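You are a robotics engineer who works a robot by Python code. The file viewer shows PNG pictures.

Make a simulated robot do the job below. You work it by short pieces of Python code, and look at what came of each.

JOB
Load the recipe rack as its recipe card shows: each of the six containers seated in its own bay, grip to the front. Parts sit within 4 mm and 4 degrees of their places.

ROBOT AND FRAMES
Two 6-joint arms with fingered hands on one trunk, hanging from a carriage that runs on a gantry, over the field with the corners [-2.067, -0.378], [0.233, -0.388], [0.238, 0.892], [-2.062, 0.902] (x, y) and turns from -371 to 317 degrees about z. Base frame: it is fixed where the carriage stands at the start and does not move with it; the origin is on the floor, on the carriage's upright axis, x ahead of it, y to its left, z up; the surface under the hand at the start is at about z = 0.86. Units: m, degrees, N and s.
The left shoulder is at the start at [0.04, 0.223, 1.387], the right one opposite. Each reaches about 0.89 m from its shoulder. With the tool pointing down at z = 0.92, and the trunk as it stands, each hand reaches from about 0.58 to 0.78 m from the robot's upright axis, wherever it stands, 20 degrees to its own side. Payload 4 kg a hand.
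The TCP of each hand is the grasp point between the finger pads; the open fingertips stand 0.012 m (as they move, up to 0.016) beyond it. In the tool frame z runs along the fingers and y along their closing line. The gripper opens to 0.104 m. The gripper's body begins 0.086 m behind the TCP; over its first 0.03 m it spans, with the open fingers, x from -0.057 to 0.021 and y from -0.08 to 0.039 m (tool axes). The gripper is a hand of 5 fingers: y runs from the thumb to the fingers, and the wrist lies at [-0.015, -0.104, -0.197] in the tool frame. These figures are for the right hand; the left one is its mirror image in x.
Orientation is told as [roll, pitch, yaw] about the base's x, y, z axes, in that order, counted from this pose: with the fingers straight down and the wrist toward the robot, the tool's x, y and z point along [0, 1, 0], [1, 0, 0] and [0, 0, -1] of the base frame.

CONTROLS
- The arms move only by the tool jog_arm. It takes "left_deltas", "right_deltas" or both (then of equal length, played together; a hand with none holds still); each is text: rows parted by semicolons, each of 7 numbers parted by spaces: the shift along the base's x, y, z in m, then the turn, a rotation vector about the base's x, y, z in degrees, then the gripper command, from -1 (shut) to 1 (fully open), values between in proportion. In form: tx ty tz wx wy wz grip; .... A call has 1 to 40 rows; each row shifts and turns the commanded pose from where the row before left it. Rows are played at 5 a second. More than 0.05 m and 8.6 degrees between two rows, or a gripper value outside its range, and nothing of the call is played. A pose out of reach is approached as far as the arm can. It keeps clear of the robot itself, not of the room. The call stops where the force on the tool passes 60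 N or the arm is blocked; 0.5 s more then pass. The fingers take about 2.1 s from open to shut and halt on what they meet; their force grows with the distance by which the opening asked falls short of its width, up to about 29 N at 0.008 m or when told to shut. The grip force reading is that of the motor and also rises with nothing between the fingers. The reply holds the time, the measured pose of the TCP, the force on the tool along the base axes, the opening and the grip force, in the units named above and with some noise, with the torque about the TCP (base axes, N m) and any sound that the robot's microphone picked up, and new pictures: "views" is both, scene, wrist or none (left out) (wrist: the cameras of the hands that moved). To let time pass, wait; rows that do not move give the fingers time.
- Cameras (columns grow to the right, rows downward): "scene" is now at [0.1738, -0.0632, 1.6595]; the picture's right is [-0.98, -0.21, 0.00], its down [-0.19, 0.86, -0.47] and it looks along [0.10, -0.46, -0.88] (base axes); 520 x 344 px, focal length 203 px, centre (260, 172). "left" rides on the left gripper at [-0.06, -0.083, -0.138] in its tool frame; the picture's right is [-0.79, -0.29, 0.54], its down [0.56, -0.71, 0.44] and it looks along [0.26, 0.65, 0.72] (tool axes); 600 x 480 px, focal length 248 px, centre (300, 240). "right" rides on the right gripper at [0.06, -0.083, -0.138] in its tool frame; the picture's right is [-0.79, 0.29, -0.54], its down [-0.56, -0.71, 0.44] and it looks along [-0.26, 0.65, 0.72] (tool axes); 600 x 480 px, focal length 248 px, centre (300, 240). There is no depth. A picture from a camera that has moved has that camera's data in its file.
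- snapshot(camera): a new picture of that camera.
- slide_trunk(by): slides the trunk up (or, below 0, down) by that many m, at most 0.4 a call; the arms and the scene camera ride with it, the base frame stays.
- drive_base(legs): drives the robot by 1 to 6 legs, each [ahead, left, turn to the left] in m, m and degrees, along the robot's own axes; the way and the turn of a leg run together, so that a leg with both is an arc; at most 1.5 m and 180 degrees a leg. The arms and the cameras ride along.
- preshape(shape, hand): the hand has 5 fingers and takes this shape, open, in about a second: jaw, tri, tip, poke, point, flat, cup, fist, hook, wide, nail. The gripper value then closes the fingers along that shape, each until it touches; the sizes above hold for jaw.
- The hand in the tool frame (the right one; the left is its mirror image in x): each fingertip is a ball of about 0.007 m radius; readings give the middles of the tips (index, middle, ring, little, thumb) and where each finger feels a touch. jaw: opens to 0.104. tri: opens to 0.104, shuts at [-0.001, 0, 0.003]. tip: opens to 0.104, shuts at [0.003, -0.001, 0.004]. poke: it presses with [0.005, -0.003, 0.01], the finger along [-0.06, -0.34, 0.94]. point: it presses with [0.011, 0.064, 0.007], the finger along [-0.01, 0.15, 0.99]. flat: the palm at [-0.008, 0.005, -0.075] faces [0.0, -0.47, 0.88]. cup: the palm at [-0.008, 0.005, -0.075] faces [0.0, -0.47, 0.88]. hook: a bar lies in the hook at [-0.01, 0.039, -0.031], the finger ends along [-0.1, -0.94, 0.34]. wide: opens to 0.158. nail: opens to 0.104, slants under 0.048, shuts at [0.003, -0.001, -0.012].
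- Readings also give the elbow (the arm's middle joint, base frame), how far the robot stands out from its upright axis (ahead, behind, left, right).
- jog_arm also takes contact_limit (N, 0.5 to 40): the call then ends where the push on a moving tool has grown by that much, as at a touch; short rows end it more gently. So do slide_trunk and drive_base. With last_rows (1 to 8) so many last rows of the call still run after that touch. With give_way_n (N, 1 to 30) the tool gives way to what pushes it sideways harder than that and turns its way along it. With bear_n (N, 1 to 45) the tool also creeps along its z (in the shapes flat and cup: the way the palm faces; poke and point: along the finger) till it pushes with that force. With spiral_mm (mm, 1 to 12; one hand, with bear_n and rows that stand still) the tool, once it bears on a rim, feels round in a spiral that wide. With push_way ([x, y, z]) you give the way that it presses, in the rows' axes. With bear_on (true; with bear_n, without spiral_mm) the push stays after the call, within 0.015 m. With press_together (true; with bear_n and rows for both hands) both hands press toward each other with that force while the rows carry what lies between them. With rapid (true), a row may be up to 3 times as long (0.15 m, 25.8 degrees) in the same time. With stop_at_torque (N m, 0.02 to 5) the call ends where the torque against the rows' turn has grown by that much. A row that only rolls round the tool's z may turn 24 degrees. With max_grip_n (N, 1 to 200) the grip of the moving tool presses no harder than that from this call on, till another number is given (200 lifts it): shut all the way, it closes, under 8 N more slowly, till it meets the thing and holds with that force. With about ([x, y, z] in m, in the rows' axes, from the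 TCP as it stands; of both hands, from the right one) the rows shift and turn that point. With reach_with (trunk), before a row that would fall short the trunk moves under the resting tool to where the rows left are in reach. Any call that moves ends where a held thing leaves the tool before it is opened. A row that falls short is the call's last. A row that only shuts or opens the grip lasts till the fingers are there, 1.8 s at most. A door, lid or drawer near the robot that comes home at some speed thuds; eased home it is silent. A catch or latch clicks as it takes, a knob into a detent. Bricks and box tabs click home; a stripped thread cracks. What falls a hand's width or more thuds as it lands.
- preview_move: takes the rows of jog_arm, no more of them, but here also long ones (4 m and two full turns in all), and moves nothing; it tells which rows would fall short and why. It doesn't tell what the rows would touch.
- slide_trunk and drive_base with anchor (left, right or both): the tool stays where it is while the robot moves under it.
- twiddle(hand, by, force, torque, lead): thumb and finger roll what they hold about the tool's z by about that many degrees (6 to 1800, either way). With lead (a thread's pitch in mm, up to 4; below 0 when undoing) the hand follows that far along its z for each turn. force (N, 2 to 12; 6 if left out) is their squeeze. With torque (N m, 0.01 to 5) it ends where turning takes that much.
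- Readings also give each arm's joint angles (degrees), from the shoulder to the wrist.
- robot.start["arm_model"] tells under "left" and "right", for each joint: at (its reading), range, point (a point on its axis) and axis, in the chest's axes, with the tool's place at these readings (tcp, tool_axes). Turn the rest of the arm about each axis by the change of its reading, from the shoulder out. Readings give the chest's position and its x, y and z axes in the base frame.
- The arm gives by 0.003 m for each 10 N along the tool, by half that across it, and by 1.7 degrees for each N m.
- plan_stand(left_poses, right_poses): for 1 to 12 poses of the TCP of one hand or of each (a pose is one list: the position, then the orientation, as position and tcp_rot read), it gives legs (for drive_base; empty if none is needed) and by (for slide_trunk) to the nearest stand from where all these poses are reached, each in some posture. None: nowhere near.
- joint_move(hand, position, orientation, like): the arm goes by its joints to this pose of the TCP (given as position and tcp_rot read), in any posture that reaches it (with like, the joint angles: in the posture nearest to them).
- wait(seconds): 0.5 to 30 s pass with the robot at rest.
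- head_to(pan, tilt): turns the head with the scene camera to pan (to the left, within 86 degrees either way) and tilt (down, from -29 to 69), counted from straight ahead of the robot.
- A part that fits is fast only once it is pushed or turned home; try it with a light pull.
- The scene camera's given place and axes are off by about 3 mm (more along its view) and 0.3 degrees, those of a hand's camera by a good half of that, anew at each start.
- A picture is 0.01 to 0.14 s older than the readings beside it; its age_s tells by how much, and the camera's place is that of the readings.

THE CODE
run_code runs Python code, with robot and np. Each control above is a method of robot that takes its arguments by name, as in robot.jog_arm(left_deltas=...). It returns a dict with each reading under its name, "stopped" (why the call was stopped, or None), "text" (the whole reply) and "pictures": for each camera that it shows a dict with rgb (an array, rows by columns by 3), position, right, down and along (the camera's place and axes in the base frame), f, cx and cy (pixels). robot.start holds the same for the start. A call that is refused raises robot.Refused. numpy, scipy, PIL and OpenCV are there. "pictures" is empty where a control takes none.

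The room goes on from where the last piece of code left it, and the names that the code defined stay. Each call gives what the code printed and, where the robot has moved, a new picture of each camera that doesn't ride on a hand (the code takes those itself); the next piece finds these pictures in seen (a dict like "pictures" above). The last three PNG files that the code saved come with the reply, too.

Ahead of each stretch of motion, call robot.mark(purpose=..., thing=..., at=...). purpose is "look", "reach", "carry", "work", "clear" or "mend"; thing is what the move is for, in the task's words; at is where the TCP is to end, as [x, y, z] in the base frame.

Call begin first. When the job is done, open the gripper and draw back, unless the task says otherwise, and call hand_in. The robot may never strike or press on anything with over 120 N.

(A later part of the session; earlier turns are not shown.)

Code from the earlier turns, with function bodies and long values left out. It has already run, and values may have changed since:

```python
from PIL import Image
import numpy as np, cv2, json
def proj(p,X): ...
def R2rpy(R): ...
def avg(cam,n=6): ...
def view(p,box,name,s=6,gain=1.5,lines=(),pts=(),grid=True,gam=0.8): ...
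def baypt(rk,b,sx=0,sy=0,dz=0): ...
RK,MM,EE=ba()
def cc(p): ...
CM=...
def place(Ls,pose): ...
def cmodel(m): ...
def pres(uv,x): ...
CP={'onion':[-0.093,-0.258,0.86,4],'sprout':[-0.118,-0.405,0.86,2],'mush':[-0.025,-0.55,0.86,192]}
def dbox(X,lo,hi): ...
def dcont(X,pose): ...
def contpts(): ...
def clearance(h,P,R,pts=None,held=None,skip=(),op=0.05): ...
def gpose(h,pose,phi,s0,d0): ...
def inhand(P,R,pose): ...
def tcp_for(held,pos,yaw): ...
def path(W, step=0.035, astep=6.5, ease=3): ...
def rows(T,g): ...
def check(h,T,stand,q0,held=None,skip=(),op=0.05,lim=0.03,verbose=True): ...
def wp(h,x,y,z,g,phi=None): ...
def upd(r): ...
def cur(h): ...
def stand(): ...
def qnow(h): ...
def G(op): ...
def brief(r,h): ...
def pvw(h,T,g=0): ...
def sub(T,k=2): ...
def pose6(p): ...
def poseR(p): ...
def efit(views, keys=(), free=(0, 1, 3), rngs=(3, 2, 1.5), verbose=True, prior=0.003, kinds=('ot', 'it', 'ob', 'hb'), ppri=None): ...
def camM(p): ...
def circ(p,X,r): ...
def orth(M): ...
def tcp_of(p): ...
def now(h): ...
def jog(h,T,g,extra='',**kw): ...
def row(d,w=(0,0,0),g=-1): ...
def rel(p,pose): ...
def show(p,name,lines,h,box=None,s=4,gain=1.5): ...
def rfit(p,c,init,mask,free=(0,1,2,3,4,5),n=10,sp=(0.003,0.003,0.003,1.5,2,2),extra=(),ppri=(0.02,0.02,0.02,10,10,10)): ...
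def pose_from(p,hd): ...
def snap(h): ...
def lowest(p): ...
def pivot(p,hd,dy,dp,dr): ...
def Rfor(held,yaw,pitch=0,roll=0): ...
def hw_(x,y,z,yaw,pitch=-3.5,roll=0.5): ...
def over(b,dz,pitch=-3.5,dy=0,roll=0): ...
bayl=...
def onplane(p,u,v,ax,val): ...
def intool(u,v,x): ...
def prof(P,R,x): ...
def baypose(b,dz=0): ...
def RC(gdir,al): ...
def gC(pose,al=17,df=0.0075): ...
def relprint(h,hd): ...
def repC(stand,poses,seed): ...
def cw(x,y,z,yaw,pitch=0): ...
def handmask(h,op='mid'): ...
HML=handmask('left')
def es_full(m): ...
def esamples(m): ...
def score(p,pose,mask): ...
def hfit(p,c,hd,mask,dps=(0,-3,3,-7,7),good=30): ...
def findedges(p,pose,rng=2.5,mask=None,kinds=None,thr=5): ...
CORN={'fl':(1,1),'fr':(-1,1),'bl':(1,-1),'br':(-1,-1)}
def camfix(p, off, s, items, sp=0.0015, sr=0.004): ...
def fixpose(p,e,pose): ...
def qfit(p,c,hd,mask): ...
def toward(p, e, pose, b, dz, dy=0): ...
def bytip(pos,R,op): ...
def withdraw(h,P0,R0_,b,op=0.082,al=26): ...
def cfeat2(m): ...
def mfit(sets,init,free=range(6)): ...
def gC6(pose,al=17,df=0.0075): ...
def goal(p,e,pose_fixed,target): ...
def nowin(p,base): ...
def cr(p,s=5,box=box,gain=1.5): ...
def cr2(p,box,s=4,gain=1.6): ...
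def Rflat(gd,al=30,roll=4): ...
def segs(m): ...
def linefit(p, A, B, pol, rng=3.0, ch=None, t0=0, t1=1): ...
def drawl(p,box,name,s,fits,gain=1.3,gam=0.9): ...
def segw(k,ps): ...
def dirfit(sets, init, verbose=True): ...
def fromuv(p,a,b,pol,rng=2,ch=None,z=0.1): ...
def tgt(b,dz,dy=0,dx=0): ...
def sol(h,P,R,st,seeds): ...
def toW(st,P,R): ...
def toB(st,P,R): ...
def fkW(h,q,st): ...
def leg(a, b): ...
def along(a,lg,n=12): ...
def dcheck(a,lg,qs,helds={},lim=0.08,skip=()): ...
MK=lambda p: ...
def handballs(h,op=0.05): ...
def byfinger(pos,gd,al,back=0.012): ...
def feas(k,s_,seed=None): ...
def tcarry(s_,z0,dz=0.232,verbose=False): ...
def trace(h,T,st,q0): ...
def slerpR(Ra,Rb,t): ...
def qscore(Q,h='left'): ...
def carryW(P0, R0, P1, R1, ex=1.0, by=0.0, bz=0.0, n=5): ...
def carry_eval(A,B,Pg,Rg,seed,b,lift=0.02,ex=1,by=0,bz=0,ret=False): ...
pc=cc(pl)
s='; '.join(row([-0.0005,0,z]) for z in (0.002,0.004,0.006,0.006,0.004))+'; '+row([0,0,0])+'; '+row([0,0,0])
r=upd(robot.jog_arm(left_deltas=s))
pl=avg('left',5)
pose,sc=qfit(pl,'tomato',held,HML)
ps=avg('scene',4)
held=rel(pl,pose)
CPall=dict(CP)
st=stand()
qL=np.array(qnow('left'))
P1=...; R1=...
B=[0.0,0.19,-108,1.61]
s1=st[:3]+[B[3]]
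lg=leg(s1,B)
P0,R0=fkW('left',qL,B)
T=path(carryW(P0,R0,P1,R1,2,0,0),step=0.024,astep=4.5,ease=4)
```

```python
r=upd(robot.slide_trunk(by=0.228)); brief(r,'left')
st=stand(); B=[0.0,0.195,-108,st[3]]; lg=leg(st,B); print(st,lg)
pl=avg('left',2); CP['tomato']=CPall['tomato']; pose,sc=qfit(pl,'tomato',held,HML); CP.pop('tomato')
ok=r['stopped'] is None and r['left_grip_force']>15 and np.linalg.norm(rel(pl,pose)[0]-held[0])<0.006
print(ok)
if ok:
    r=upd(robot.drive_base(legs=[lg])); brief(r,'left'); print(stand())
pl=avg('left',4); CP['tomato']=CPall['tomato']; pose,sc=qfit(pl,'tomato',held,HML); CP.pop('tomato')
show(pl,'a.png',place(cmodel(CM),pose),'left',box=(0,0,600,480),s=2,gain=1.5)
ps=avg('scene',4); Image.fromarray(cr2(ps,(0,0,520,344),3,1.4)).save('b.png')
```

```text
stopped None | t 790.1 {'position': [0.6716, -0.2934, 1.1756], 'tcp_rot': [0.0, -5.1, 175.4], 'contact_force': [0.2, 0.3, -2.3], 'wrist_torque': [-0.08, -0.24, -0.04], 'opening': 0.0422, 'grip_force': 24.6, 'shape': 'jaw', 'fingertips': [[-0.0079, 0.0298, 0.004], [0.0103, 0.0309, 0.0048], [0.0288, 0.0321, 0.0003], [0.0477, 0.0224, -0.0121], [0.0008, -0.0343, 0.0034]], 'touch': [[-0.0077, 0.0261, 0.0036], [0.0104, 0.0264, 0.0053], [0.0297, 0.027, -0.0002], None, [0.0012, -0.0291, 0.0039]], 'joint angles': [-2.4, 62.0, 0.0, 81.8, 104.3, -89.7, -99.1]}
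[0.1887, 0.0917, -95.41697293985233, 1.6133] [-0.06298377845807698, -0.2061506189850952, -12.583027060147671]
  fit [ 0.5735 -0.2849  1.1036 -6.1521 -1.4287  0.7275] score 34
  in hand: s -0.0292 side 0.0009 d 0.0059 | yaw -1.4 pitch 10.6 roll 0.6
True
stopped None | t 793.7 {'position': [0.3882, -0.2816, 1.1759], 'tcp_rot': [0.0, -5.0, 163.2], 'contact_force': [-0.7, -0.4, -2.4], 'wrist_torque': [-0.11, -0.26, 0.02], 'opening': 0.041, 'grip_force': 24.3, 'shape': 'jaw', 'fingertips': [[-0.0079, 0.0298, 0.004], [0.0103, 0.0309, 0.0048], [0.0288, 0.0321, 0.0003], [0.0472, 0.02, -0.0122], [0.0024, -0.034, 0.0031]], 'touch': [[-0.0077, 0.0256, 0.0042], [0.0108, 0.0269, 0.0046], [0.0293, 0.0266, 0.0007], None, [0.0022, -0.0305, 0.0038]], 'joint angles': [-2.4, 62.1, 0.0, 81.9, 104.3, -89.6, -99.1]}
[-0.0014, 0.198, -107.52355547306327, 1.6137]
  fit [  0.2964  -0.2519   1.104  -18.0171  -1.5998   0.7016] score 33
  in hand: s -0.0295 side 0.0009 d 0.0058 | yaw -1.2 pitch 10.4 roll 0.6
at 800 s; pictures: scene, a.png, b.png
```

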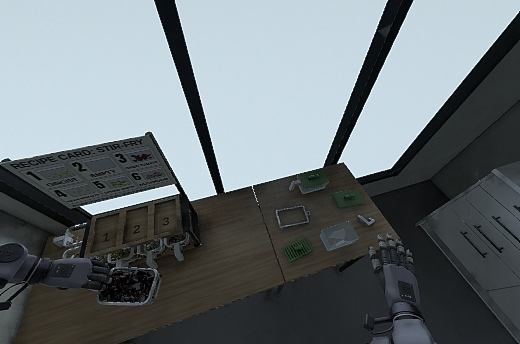

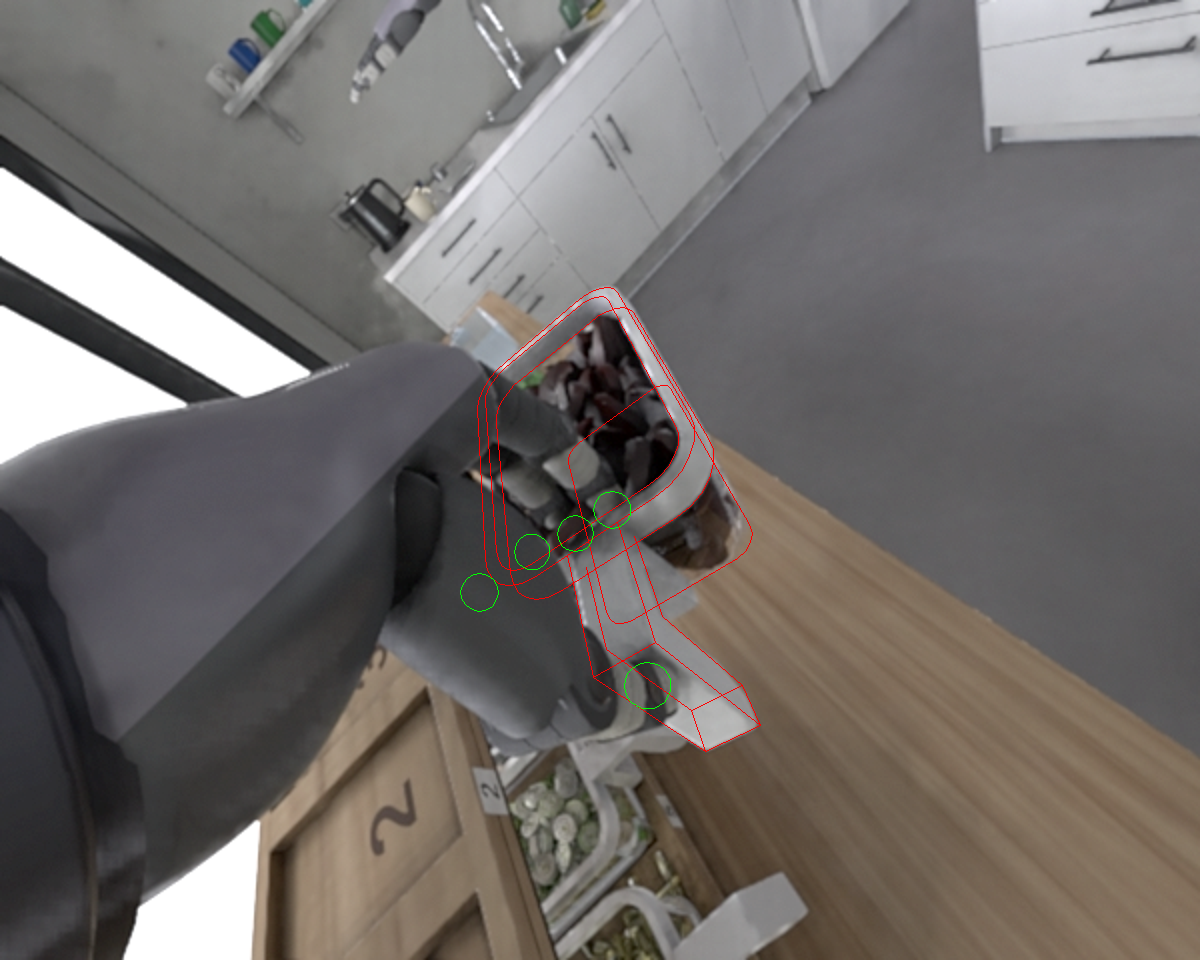

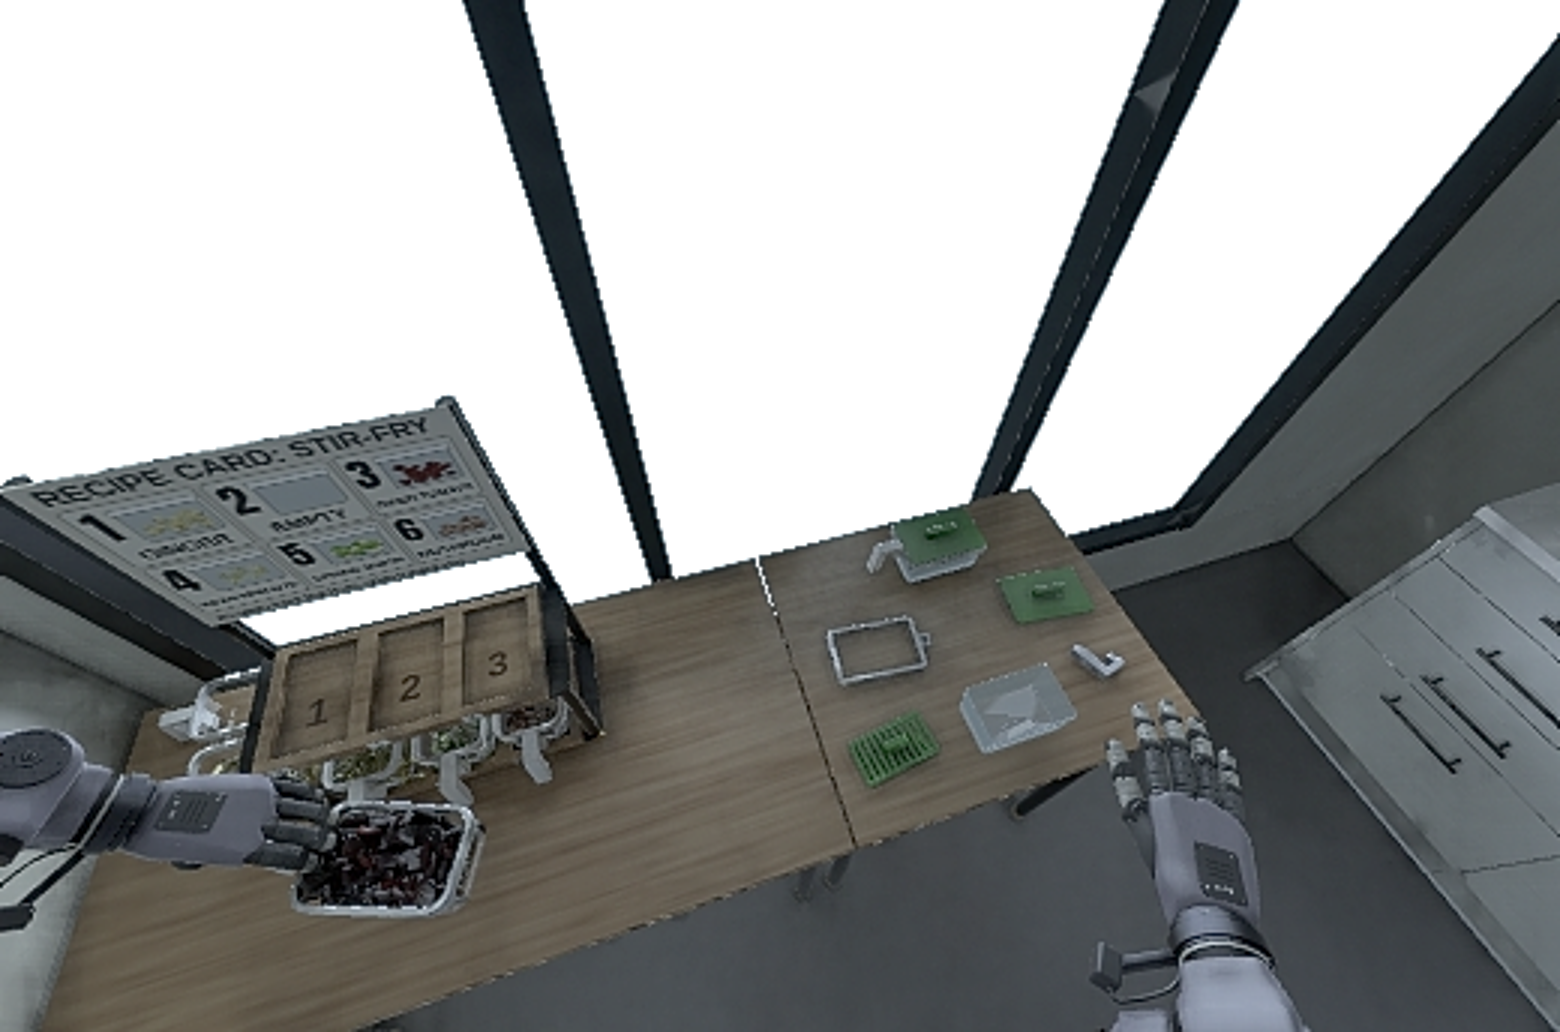

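```python
held=rel(pl,pose); st=stand(); qL=np.array(qnow('left')); P0,R0=tcp_of(pl)
P1,R1=over(3,0.034,0,0.07)
T=path(carryW(P0,R0,P1,R1,2.2,0.0,0.01),step=0.022,astep=4.2,ease=4); Q=check('left',T,st,qL,held,lim=0.06); print(qscore(Q))
pvw('left',T,-1)
if len(T)<=41 and qscore(Q)>14:
    r=jog('left',T,-1)
    pl=avg('left',6); CP['tomato']=CPall['tomato']; pose,sc=qfit(pl,'tomato',held,HML); CP.pop('tomato')
    show(pl,'a.png',place(cmodel(CM),pose)+bayl((1,2,3)),'left',box=(150,80,500,420),s=4,gain=1.5)
    Image.fromarray(cr2(pl,(150,80,500,420),4,1.6)).save('b.png')
    ps=avg('scene',6); view(cc(ps),(70,170,230,290),'c.png',9,1.6,place(cmodel(CM),pose)+bayl((1,2,3)))
```

```text
n 31 margin 23 err 0.0000 qmin [-18.  10.   0.  82.  -7. -90. -99.] qmax [ -2.  63.   0. 121. 104. -46.  23.] maxstep 7.0 
    {('cont', 'upboard'): (0.02, 13), ('cont', 'postR'): (0.042, 13)}
21.603548177293035
  PV: every row is in reach
stopped None | t 811.6 {'position': [0.1995, -0.3372, 1.1915], 'tcp_rot': [1.1, -6.5, -88.9], 'contact_force': [-0.2, 0.4, -3.3], 'wrist_torque': [0.25, -0.01, 0.04], 'opening': 0.041, 'grip_force': 24.3, 'shape': 'jaw', 'fingertips': [[-0.0079, 0.0298, 0.004], [0.0103, 0.0309, 0.0048], [0.0288, 0.0321, 0.0003], [0.0472, 0.02, -0.0122], [0.0024, -0.034, 0.0031]], 'touch': [[-0.0084, 0.0266, 0.0035], [0.0096, 0.026, 0.0044], [0.0291, 0.0274, 0.0008], None, [0.002, -0.0304, 0.0046]], 'joint angles': [-6.8, 10.7, 0.0, 118.4, -6.6, -71.3, 23.4], "joints allow a turn about the tool's z of": [130.0, -100.0]}
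["left joints allow a turn about the tool's z of: [130.0, -100.0]"]
  at [ 0.1976 -0.337   1.1917] [  0.9812  -6.5166 -88.9633] off [-0.0002  0.0008  0.0009] [ 0.0618 -0.1505  0.1045]
  fit [ 0.1968 -0.435   1.121  89.3113 -0.9329  0.6082] score 33
  in hand: s -0.0289 side 0.0012 d 0.0051 | yaw -1.9 pitch 9.5 roll 1.2
at 821 s; pictures: scene, a.png, b.png, c.png
```

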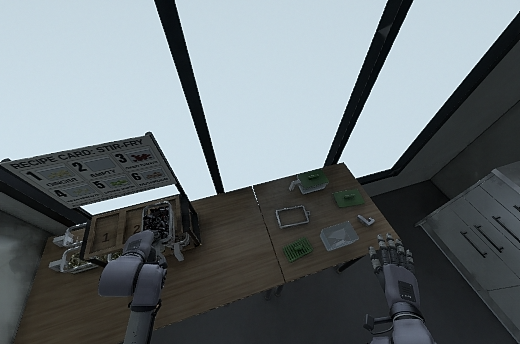

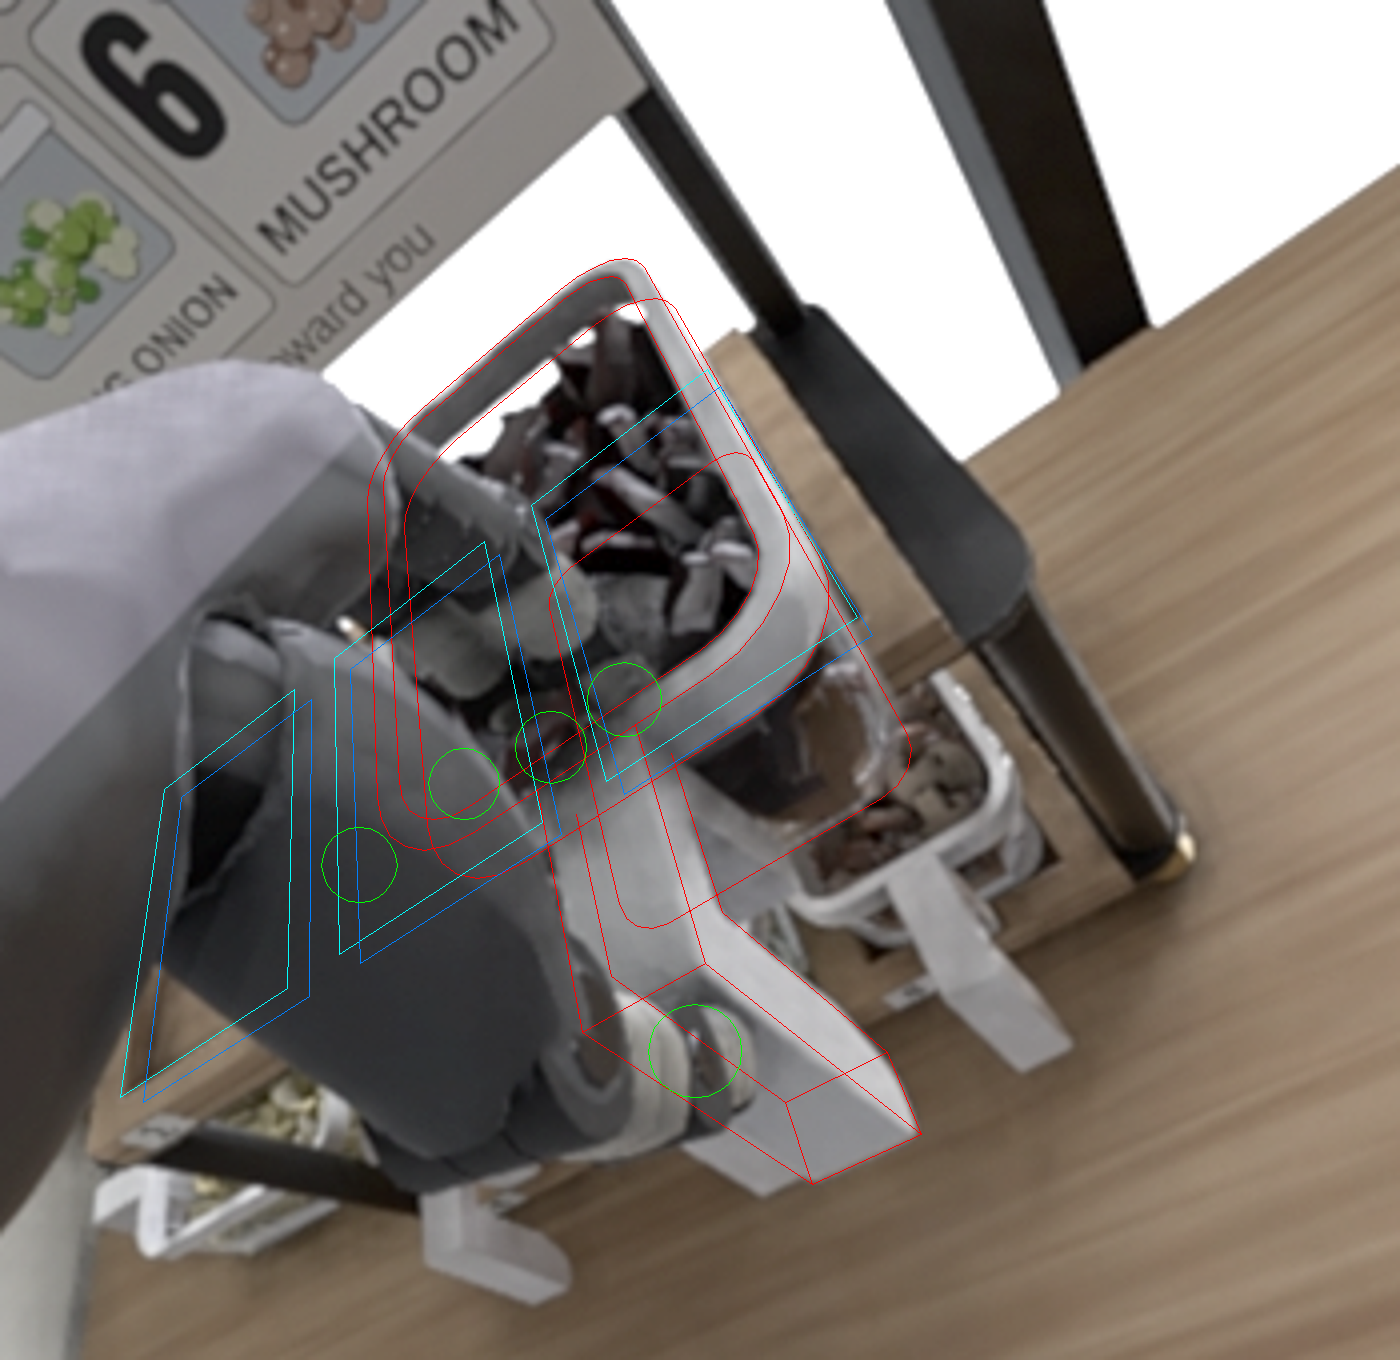

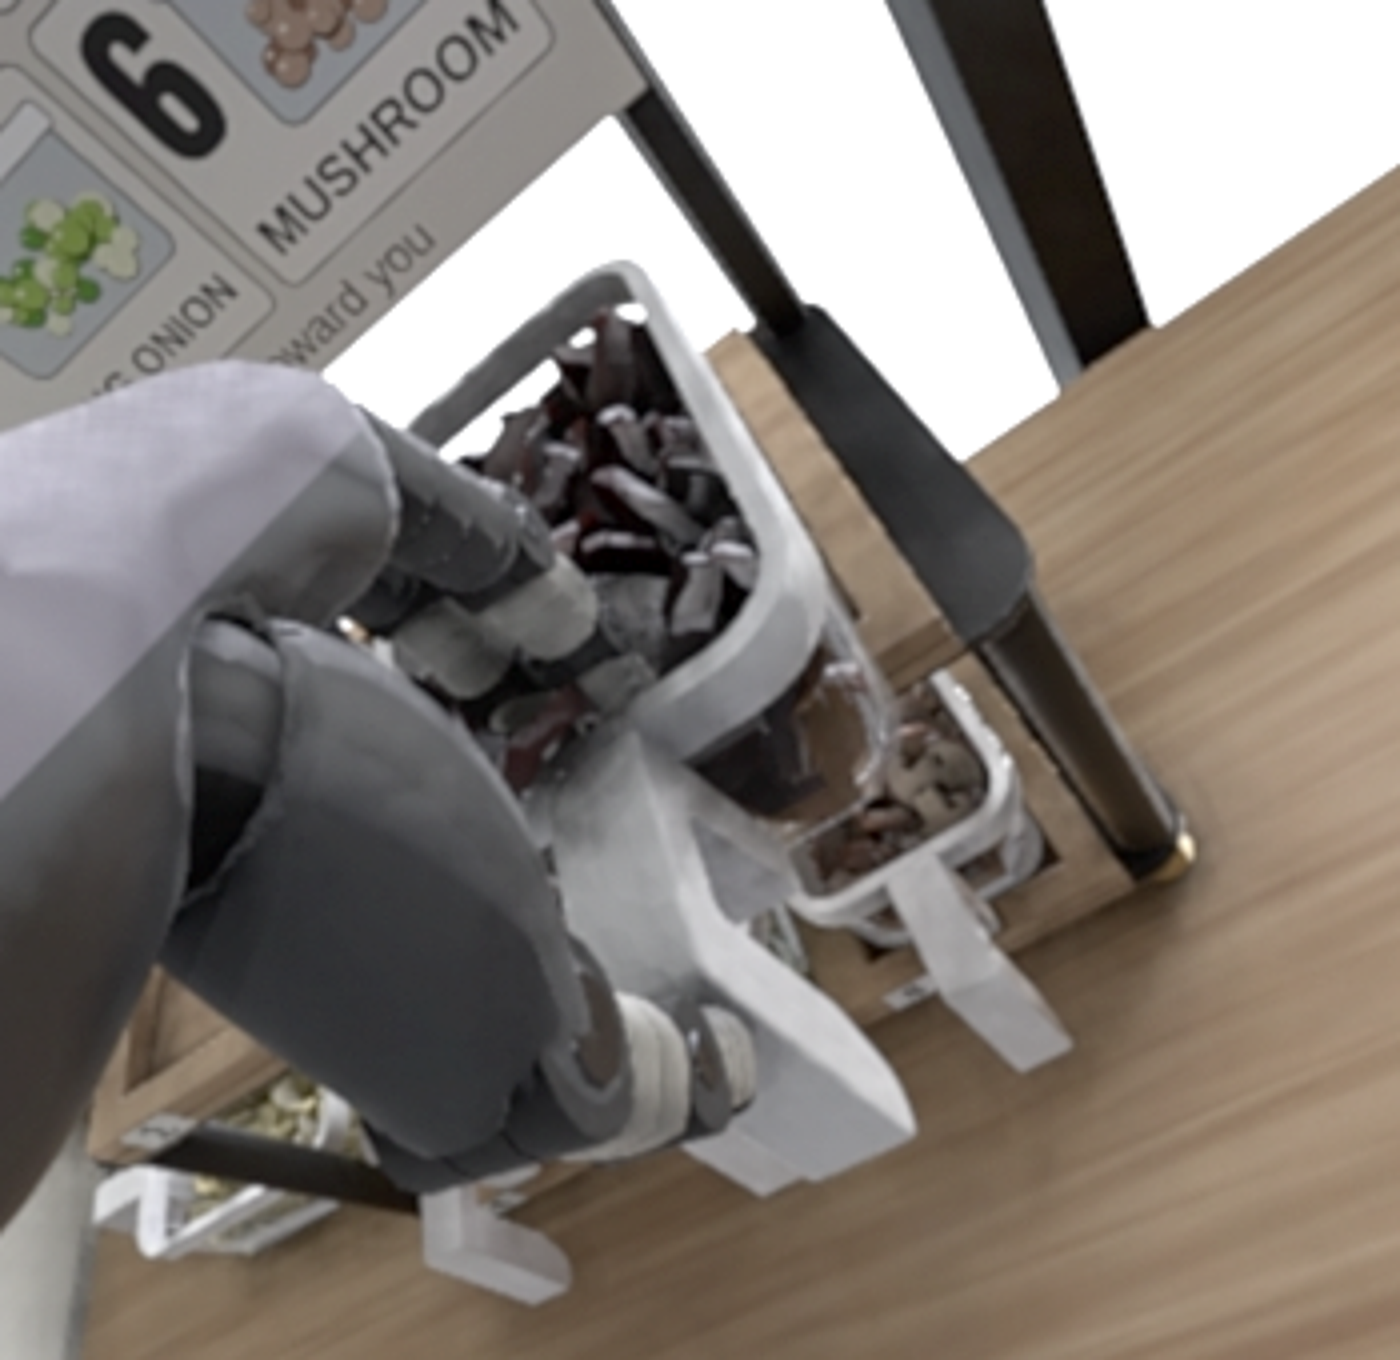

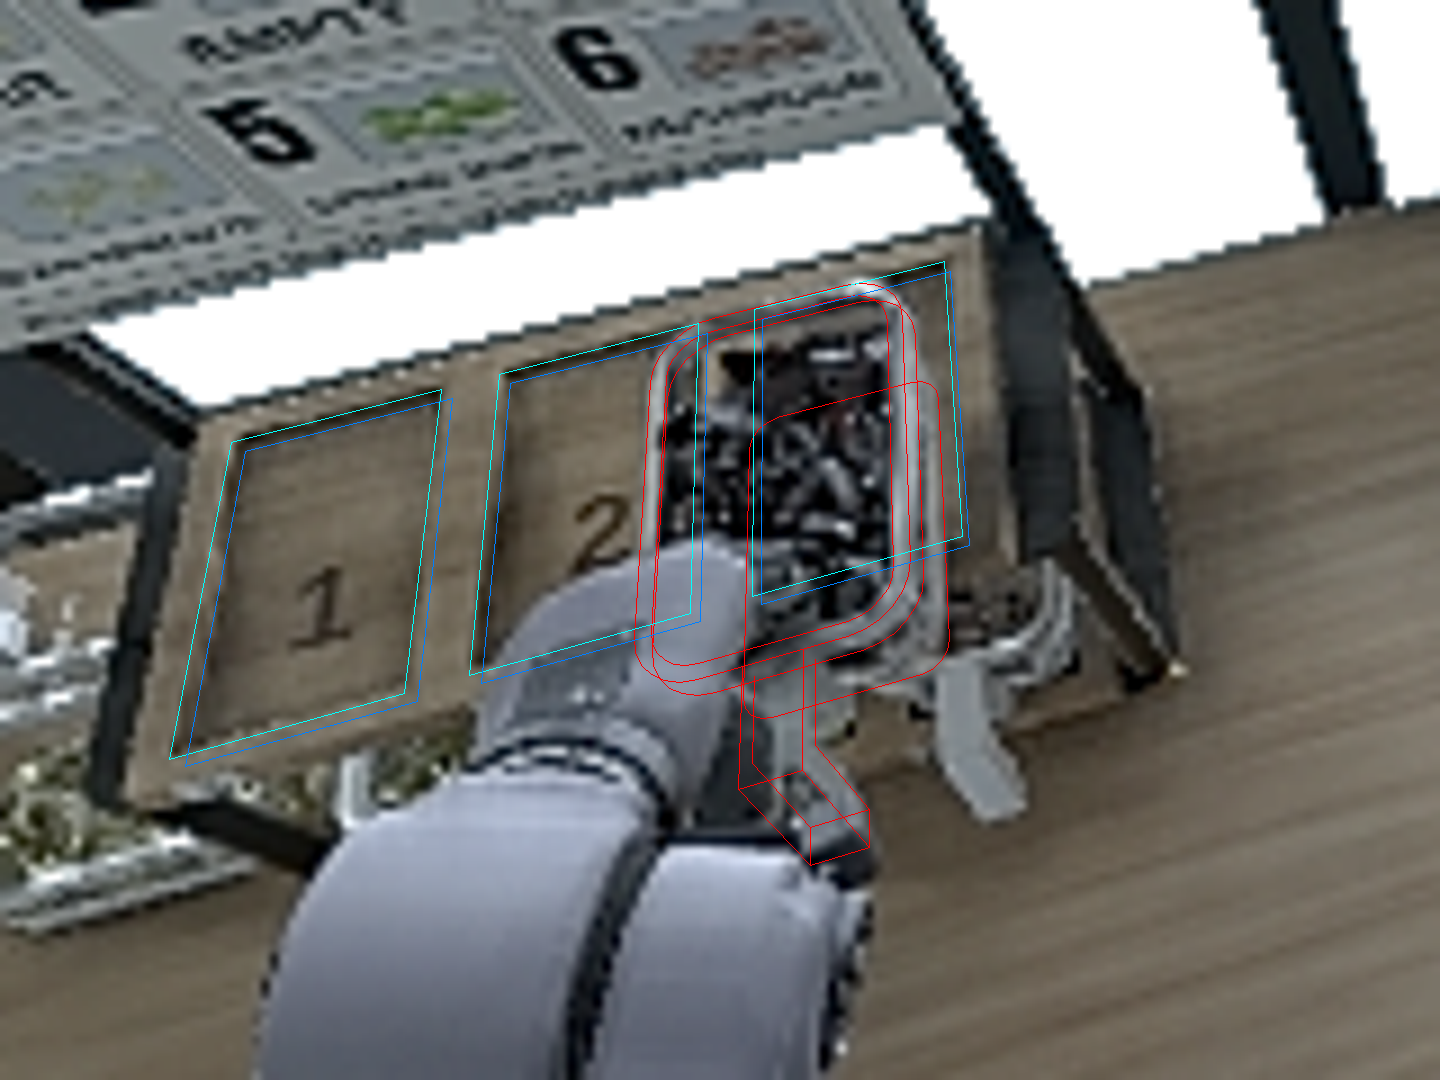

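```python
print(CORN)
pc=cc(pl)
for b,c in [(3,k) for k in CORN]+[(1,k) for k in CORN]+[(6,k) for k in CORN]:
    print(b,c,((proj(pc,baypt(RK,b,*CORN[c]))[0]-[150,80])*4).round())
im=np.concatenate([cr2(pl,(350,218,380,248),16,1.8),cr2(pl,(167,337,197,367),16,1.8),cr2(pl,(399,279,429,309),16,1.8)],1); Image.fromarray(im).save('a.png')
```

```text
{'fl': (1, 1), 'fr': (-1, 1), 'bl': (1, -1), 'br': (-1, -1)}
3 fl [606. 781.]
3 fr [858. 618.]
3 bl [531. 506.]
3 br [708. 369.]
1 fl [ 120. 1097.]
1 fr [287. 989.]
1 bl [164. 789.]
1 br [294. 689.]
6 fl [864. 964.]
6 fr [1056.  861.]
6 bl [754. 714.]
6 br [900. 620.]
at 821 s; pictures: a.png
```

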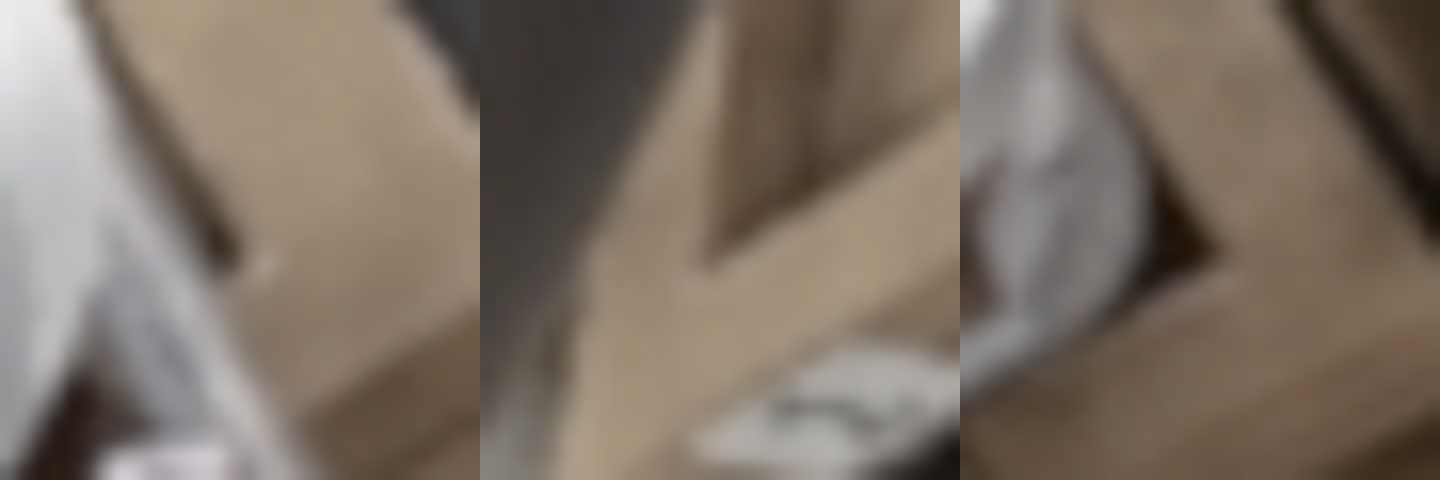

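```python
e=camfix(pl,(150,80),4,[(3,'fr',863.5,617.5),(1,'fl',122.5,1097.5),(6,'fr',1063.5,859.7),(6,'fl',866,960)])
CP['tomato']=CPall['tomato']; pl=avg('left',8); pose,sc=qfit(pl,'tomato',held,HML); pose2,sc2=qfit(pl,'tomato',held,nowin(pl,HML)); CP.pop('tomato')
pm=(np.array(pose)+np.array(pose2))/2
pf=fixpose(pl,e,pm); print(pf.round(4))
P0,R0=tcp_of(pl)
W=[(P0,R0),goal(pl,e,pf,tgt(3,0.026,0.028)),goal(pl,e,pf,tgt(3,0.019,0.0005))]
T=path(W,step=0.012,astep=3,ease=3); Q=check('left',T,stand(),qnow('left'),rel(pl,pm),lim=0.03)
print(W[-1][0],R2rpy(W[-1][1]))
```

```text
camfix [ 0.0008 -0.0011 -0.    ] [ 0.0919 -0.1068  0.0632] rms px 0.40
  fit [ 0.1972 -0.4354  1.1213 89.4762 -0.7615  0.5898] score 33
  in hand: s -0.0289 side 0.0012 d 0.0050 | yaw -1.7 pitch 9.6 roll 1.2
  fit [ 0.1984 -0.4351  1.1196 89.7776 -1.5753  0.0113] score 23
  in hand: s -0.0281 side 0.0012 d 0.0047 | yaw -1.4 pitch 8.8 roll 0.7
[ 0.1992 -0.436   1.1203 89.6923 -1.2609  0.1942]
n 9 margin 26 err 0.0001 qmin [ -7.  10.   0. 104.  -7. -71.  22.] qmax [  3.  11.   0. 118.  -6. -66.  23.] maxstep 2.0 
    {('cont', 'upboard'): (0.005, 9), ('cont', 'card'): (0.019, 8)}
[ 0.1964 -0.4054  1.1768] [  1.1391  -7.8884 -88.8125]
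at 830 s; pictures: none, as the robot has not moved
```

```python
held=rel(pl,pm)
r=jog('left',T,-1)
pl=avg('left',4); CP['tomato']=CPall['tomato']; pose,sc=qfit(pl,'tomato',held,HML); CP.pop('tomato')
pf=fixpose(pl,e,pose); print(pf.round(4),np.round(baypose(3),4))
show(pl,'a.png',place(cmodel(CM),pose)+bayl((1,2,3)),'left',box=(200,110,480,400),s=5,gain=1.5)
Image.fromarray(cr2(pl,(200,110,480,400),5,1.6)).save('b.png')
ps=avg('scene',4); view(cc(ps),(110,170,210,270),'c.png',12,1.6,place(cmodel(CM),pose)+bayl((3,)))
```

```text
stopped None | t 836.0 {'position': [0.1959, -0.4065, 1.1761], 'tcp_rot': [1.0, -7.7, -88.9], 'contact_force': [-0.1, -0.2, -2.6], 'wrist_torque': [0.28, 0.0, -0.02], 'opening': 0.041, 'grip_force': 24.4, 'shape': 'jaw', 'fingertips': [[-0.0079, 0.0298, 0.004], [0.0103, 0.0309, 0.0048], [0.0288, 0.0321, 0.0003], [0.0472, 0.02, -0.0122], [0.0024, -0.034, 0.0031]], 'touch': [[-0.0079, 0.0256, 0.0039], [0.0098, 0.0264, 0.0052], [0.0287, 0.0268, 0.0013], None, [0.0015, -0.0296, 0.0043]], 'joint angles': [3.0, 11.3, 0.0, 104.1, -5.5, -65.4, 22.5], "joints allow a turn about the tool's z of": [130.0, -110.0]}
["left joints allow a turn about the tool's z of: [130.0, -110.0]"]
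  at [ 0.1964 -0.406   1.1758] [  1.0494  -7.7529 -88.8932] off [ 0.     -0.0006 -0.0009] [ 0.1337  0.0915 -0.0929]
  fit [ 0.196  -0.5053  1.107  89.5286  0.2413  0.4535] score 33
  in hand: s -0.0290 side 0.0011 d 0.0049 | yaw -1.7 pitch 9.5 roll 1.2
[ 0.1975 -0.506   1.1068 89.5914  0.1486  0.3473] [ 0.1985 -0.5063  1.0883 89.8515]
at 843 s; pictures: scene, a.png, b.png, c.png
```

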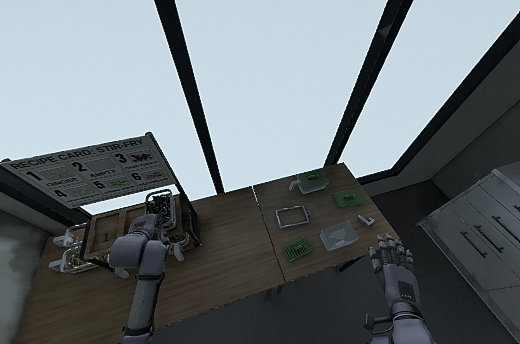

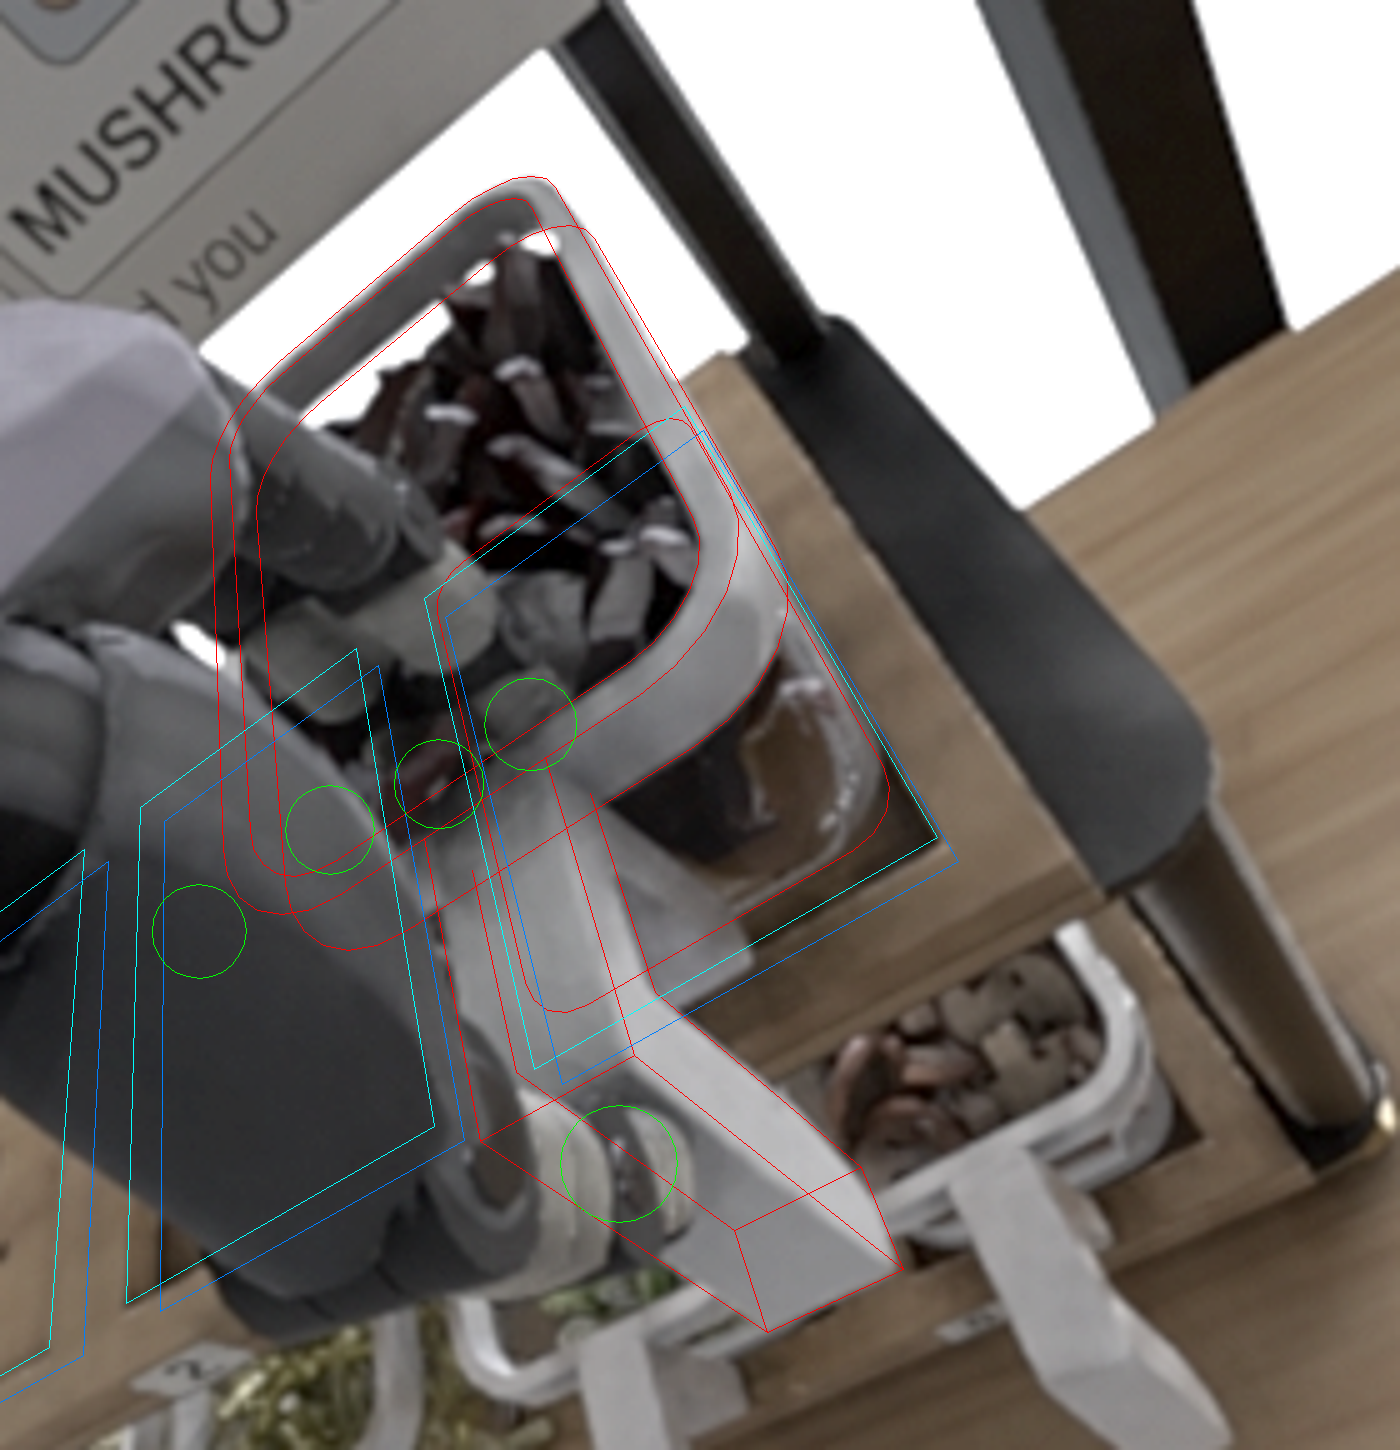

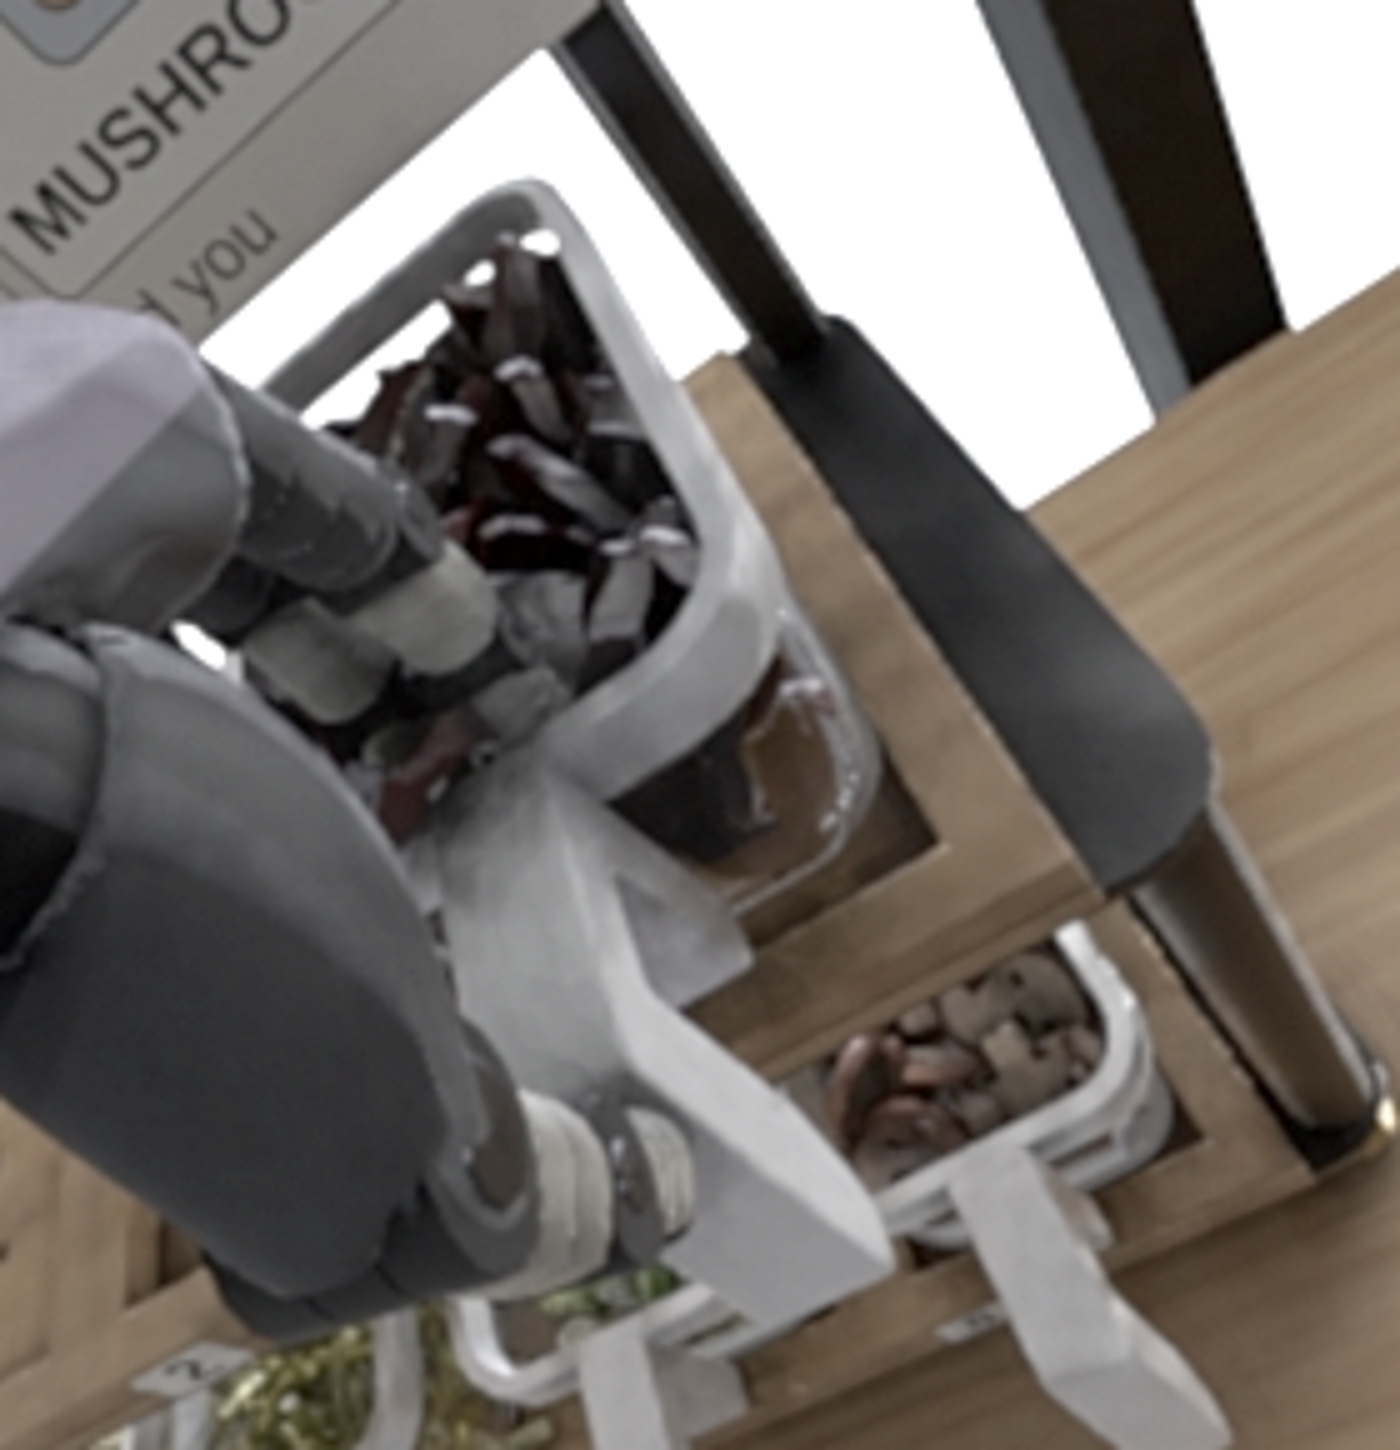

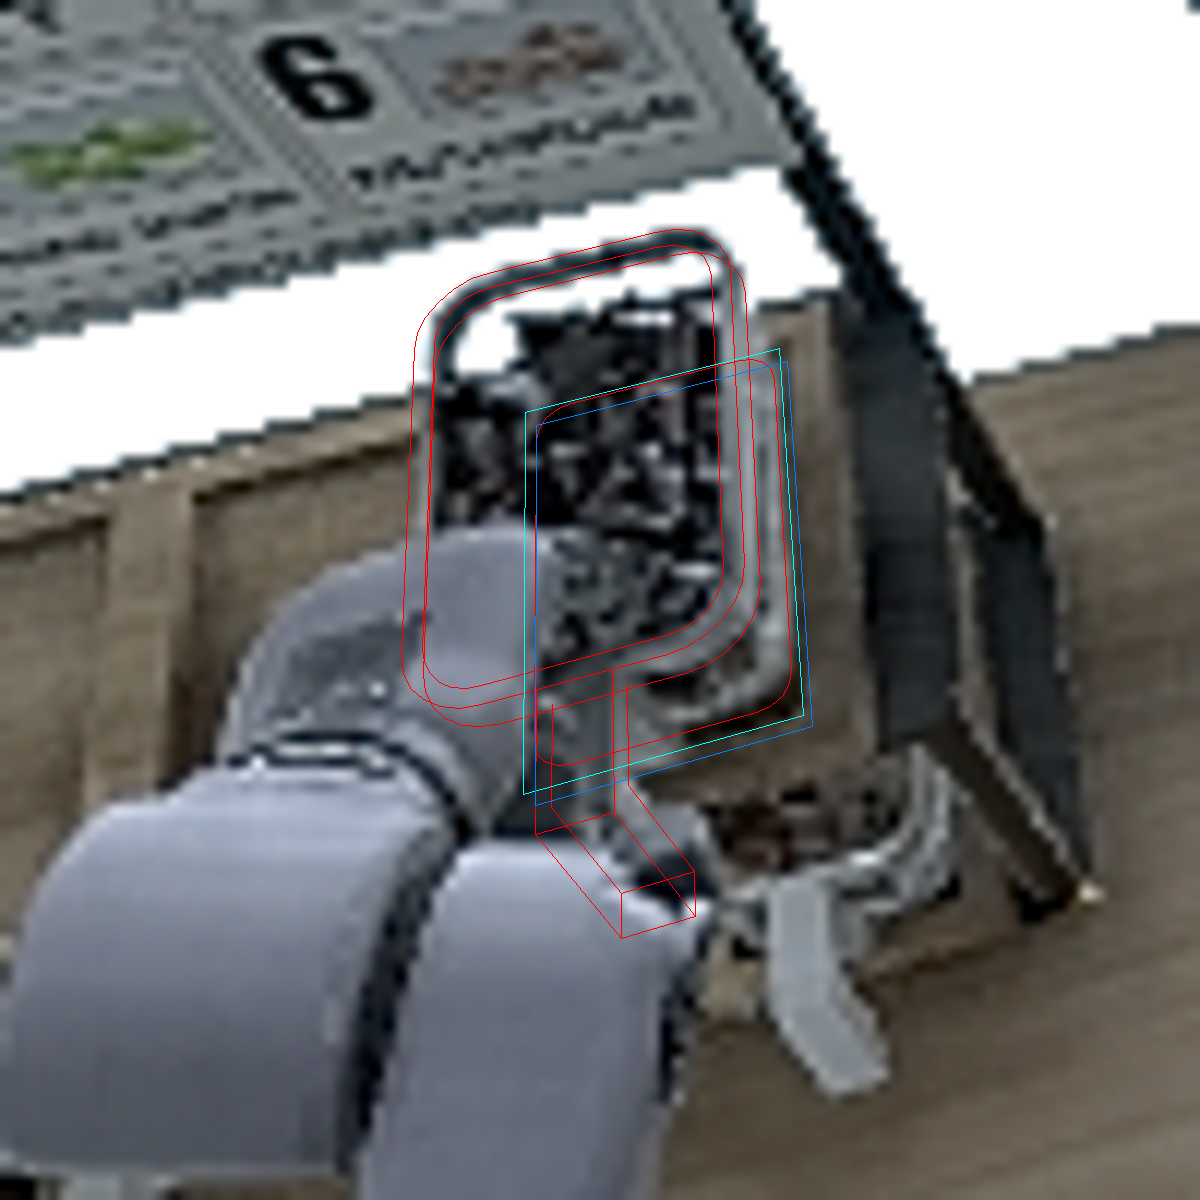

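```python
held=rel(pl,pose)
s='; '.join([row([0,0,-0.003])]*6+[row([0,0,-0.002])]*2)
r=upd(robot.jog_arm(left_deltas=s,contact_limit=4)); brief(r,'left')
pl=avg('left',4); CP['tomato']=CPall['tomato']; pose,sc=qfit(pl,'tomato',held,HML); CP.pop('tomato')
pf=fixpose(pl,e,pose); print(pf.round(4),np.round(baypose(3),4))
show(pl,'a.png',place(cmodel(CM),pose)+bayl((3,)),'left',box=(200,110,480,400),s=5,gain=1.5)
ps=avg('scene',4); view(cc(ps),(110,170,210,270),'c.png',12,1.6,place(cmodel(CM),baypose(3)))
```

```text
stopped stopped in row 5 (left hand): the force on the tool changed by as much as was asked; the commanded pose now lies on the row's line, as far along as the tool got | t 849.4 {'position': [0.1989, -0.4071, 1.1662], 'tcp_rot': [0.9, -7.9, -88.7], 'contact_force': [-0.2, -0.9, 0.6], 'wrist_torque': [0.21, 0.05, -0.01], 'opening': 0.0408, 'grip_force': 24.0, 'shape': 'jaw', 'fingertips': [[-0.0079, 0.0298, 0.004], [0.0103, 0.0309, 0.0048], [0.029, 0.0315, 0.0004], [0.0472, 0.02, -0.0122], [0.0024, -0.034, 0.0031]], 'touch': [[-0.0082, 0.0263, 0.0032], [0.0106, 0.0262, 0.0048], [0.028, 0.0266, 0.003], None, [0.002, -0.0288, 0.0041]], 'joint angles': [2.5, 11.4, 0.0, 102.8, -5.6, -63.4, 22.9], "joints allow a turn about the tool's z of": [130.0, -120.0]}
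["left joints allow a turn about the tool's z of: [130.0, -120.0]", "stopped in row 5 (left hand): the force on the tool changed by as much as was asked; the commanded pose now lies on the row's line, as far along as the tool got"]
  fit [ 0.1914 -0.5062  1.0974 89.0026  0.1993  5.2323] score 41
  in hand: s -0.0288 side 0.0013 d 0.0046 | yaw -2.3 pitch 9.3 roll 5.8
[ 0.1928 -0.5069  1.0972 89.0656  0.1057  5.127 ] [ 0.1985 -0.5063  1.0883 89.8515]
at 855 s; pictures: scene, a.png, c.png
```

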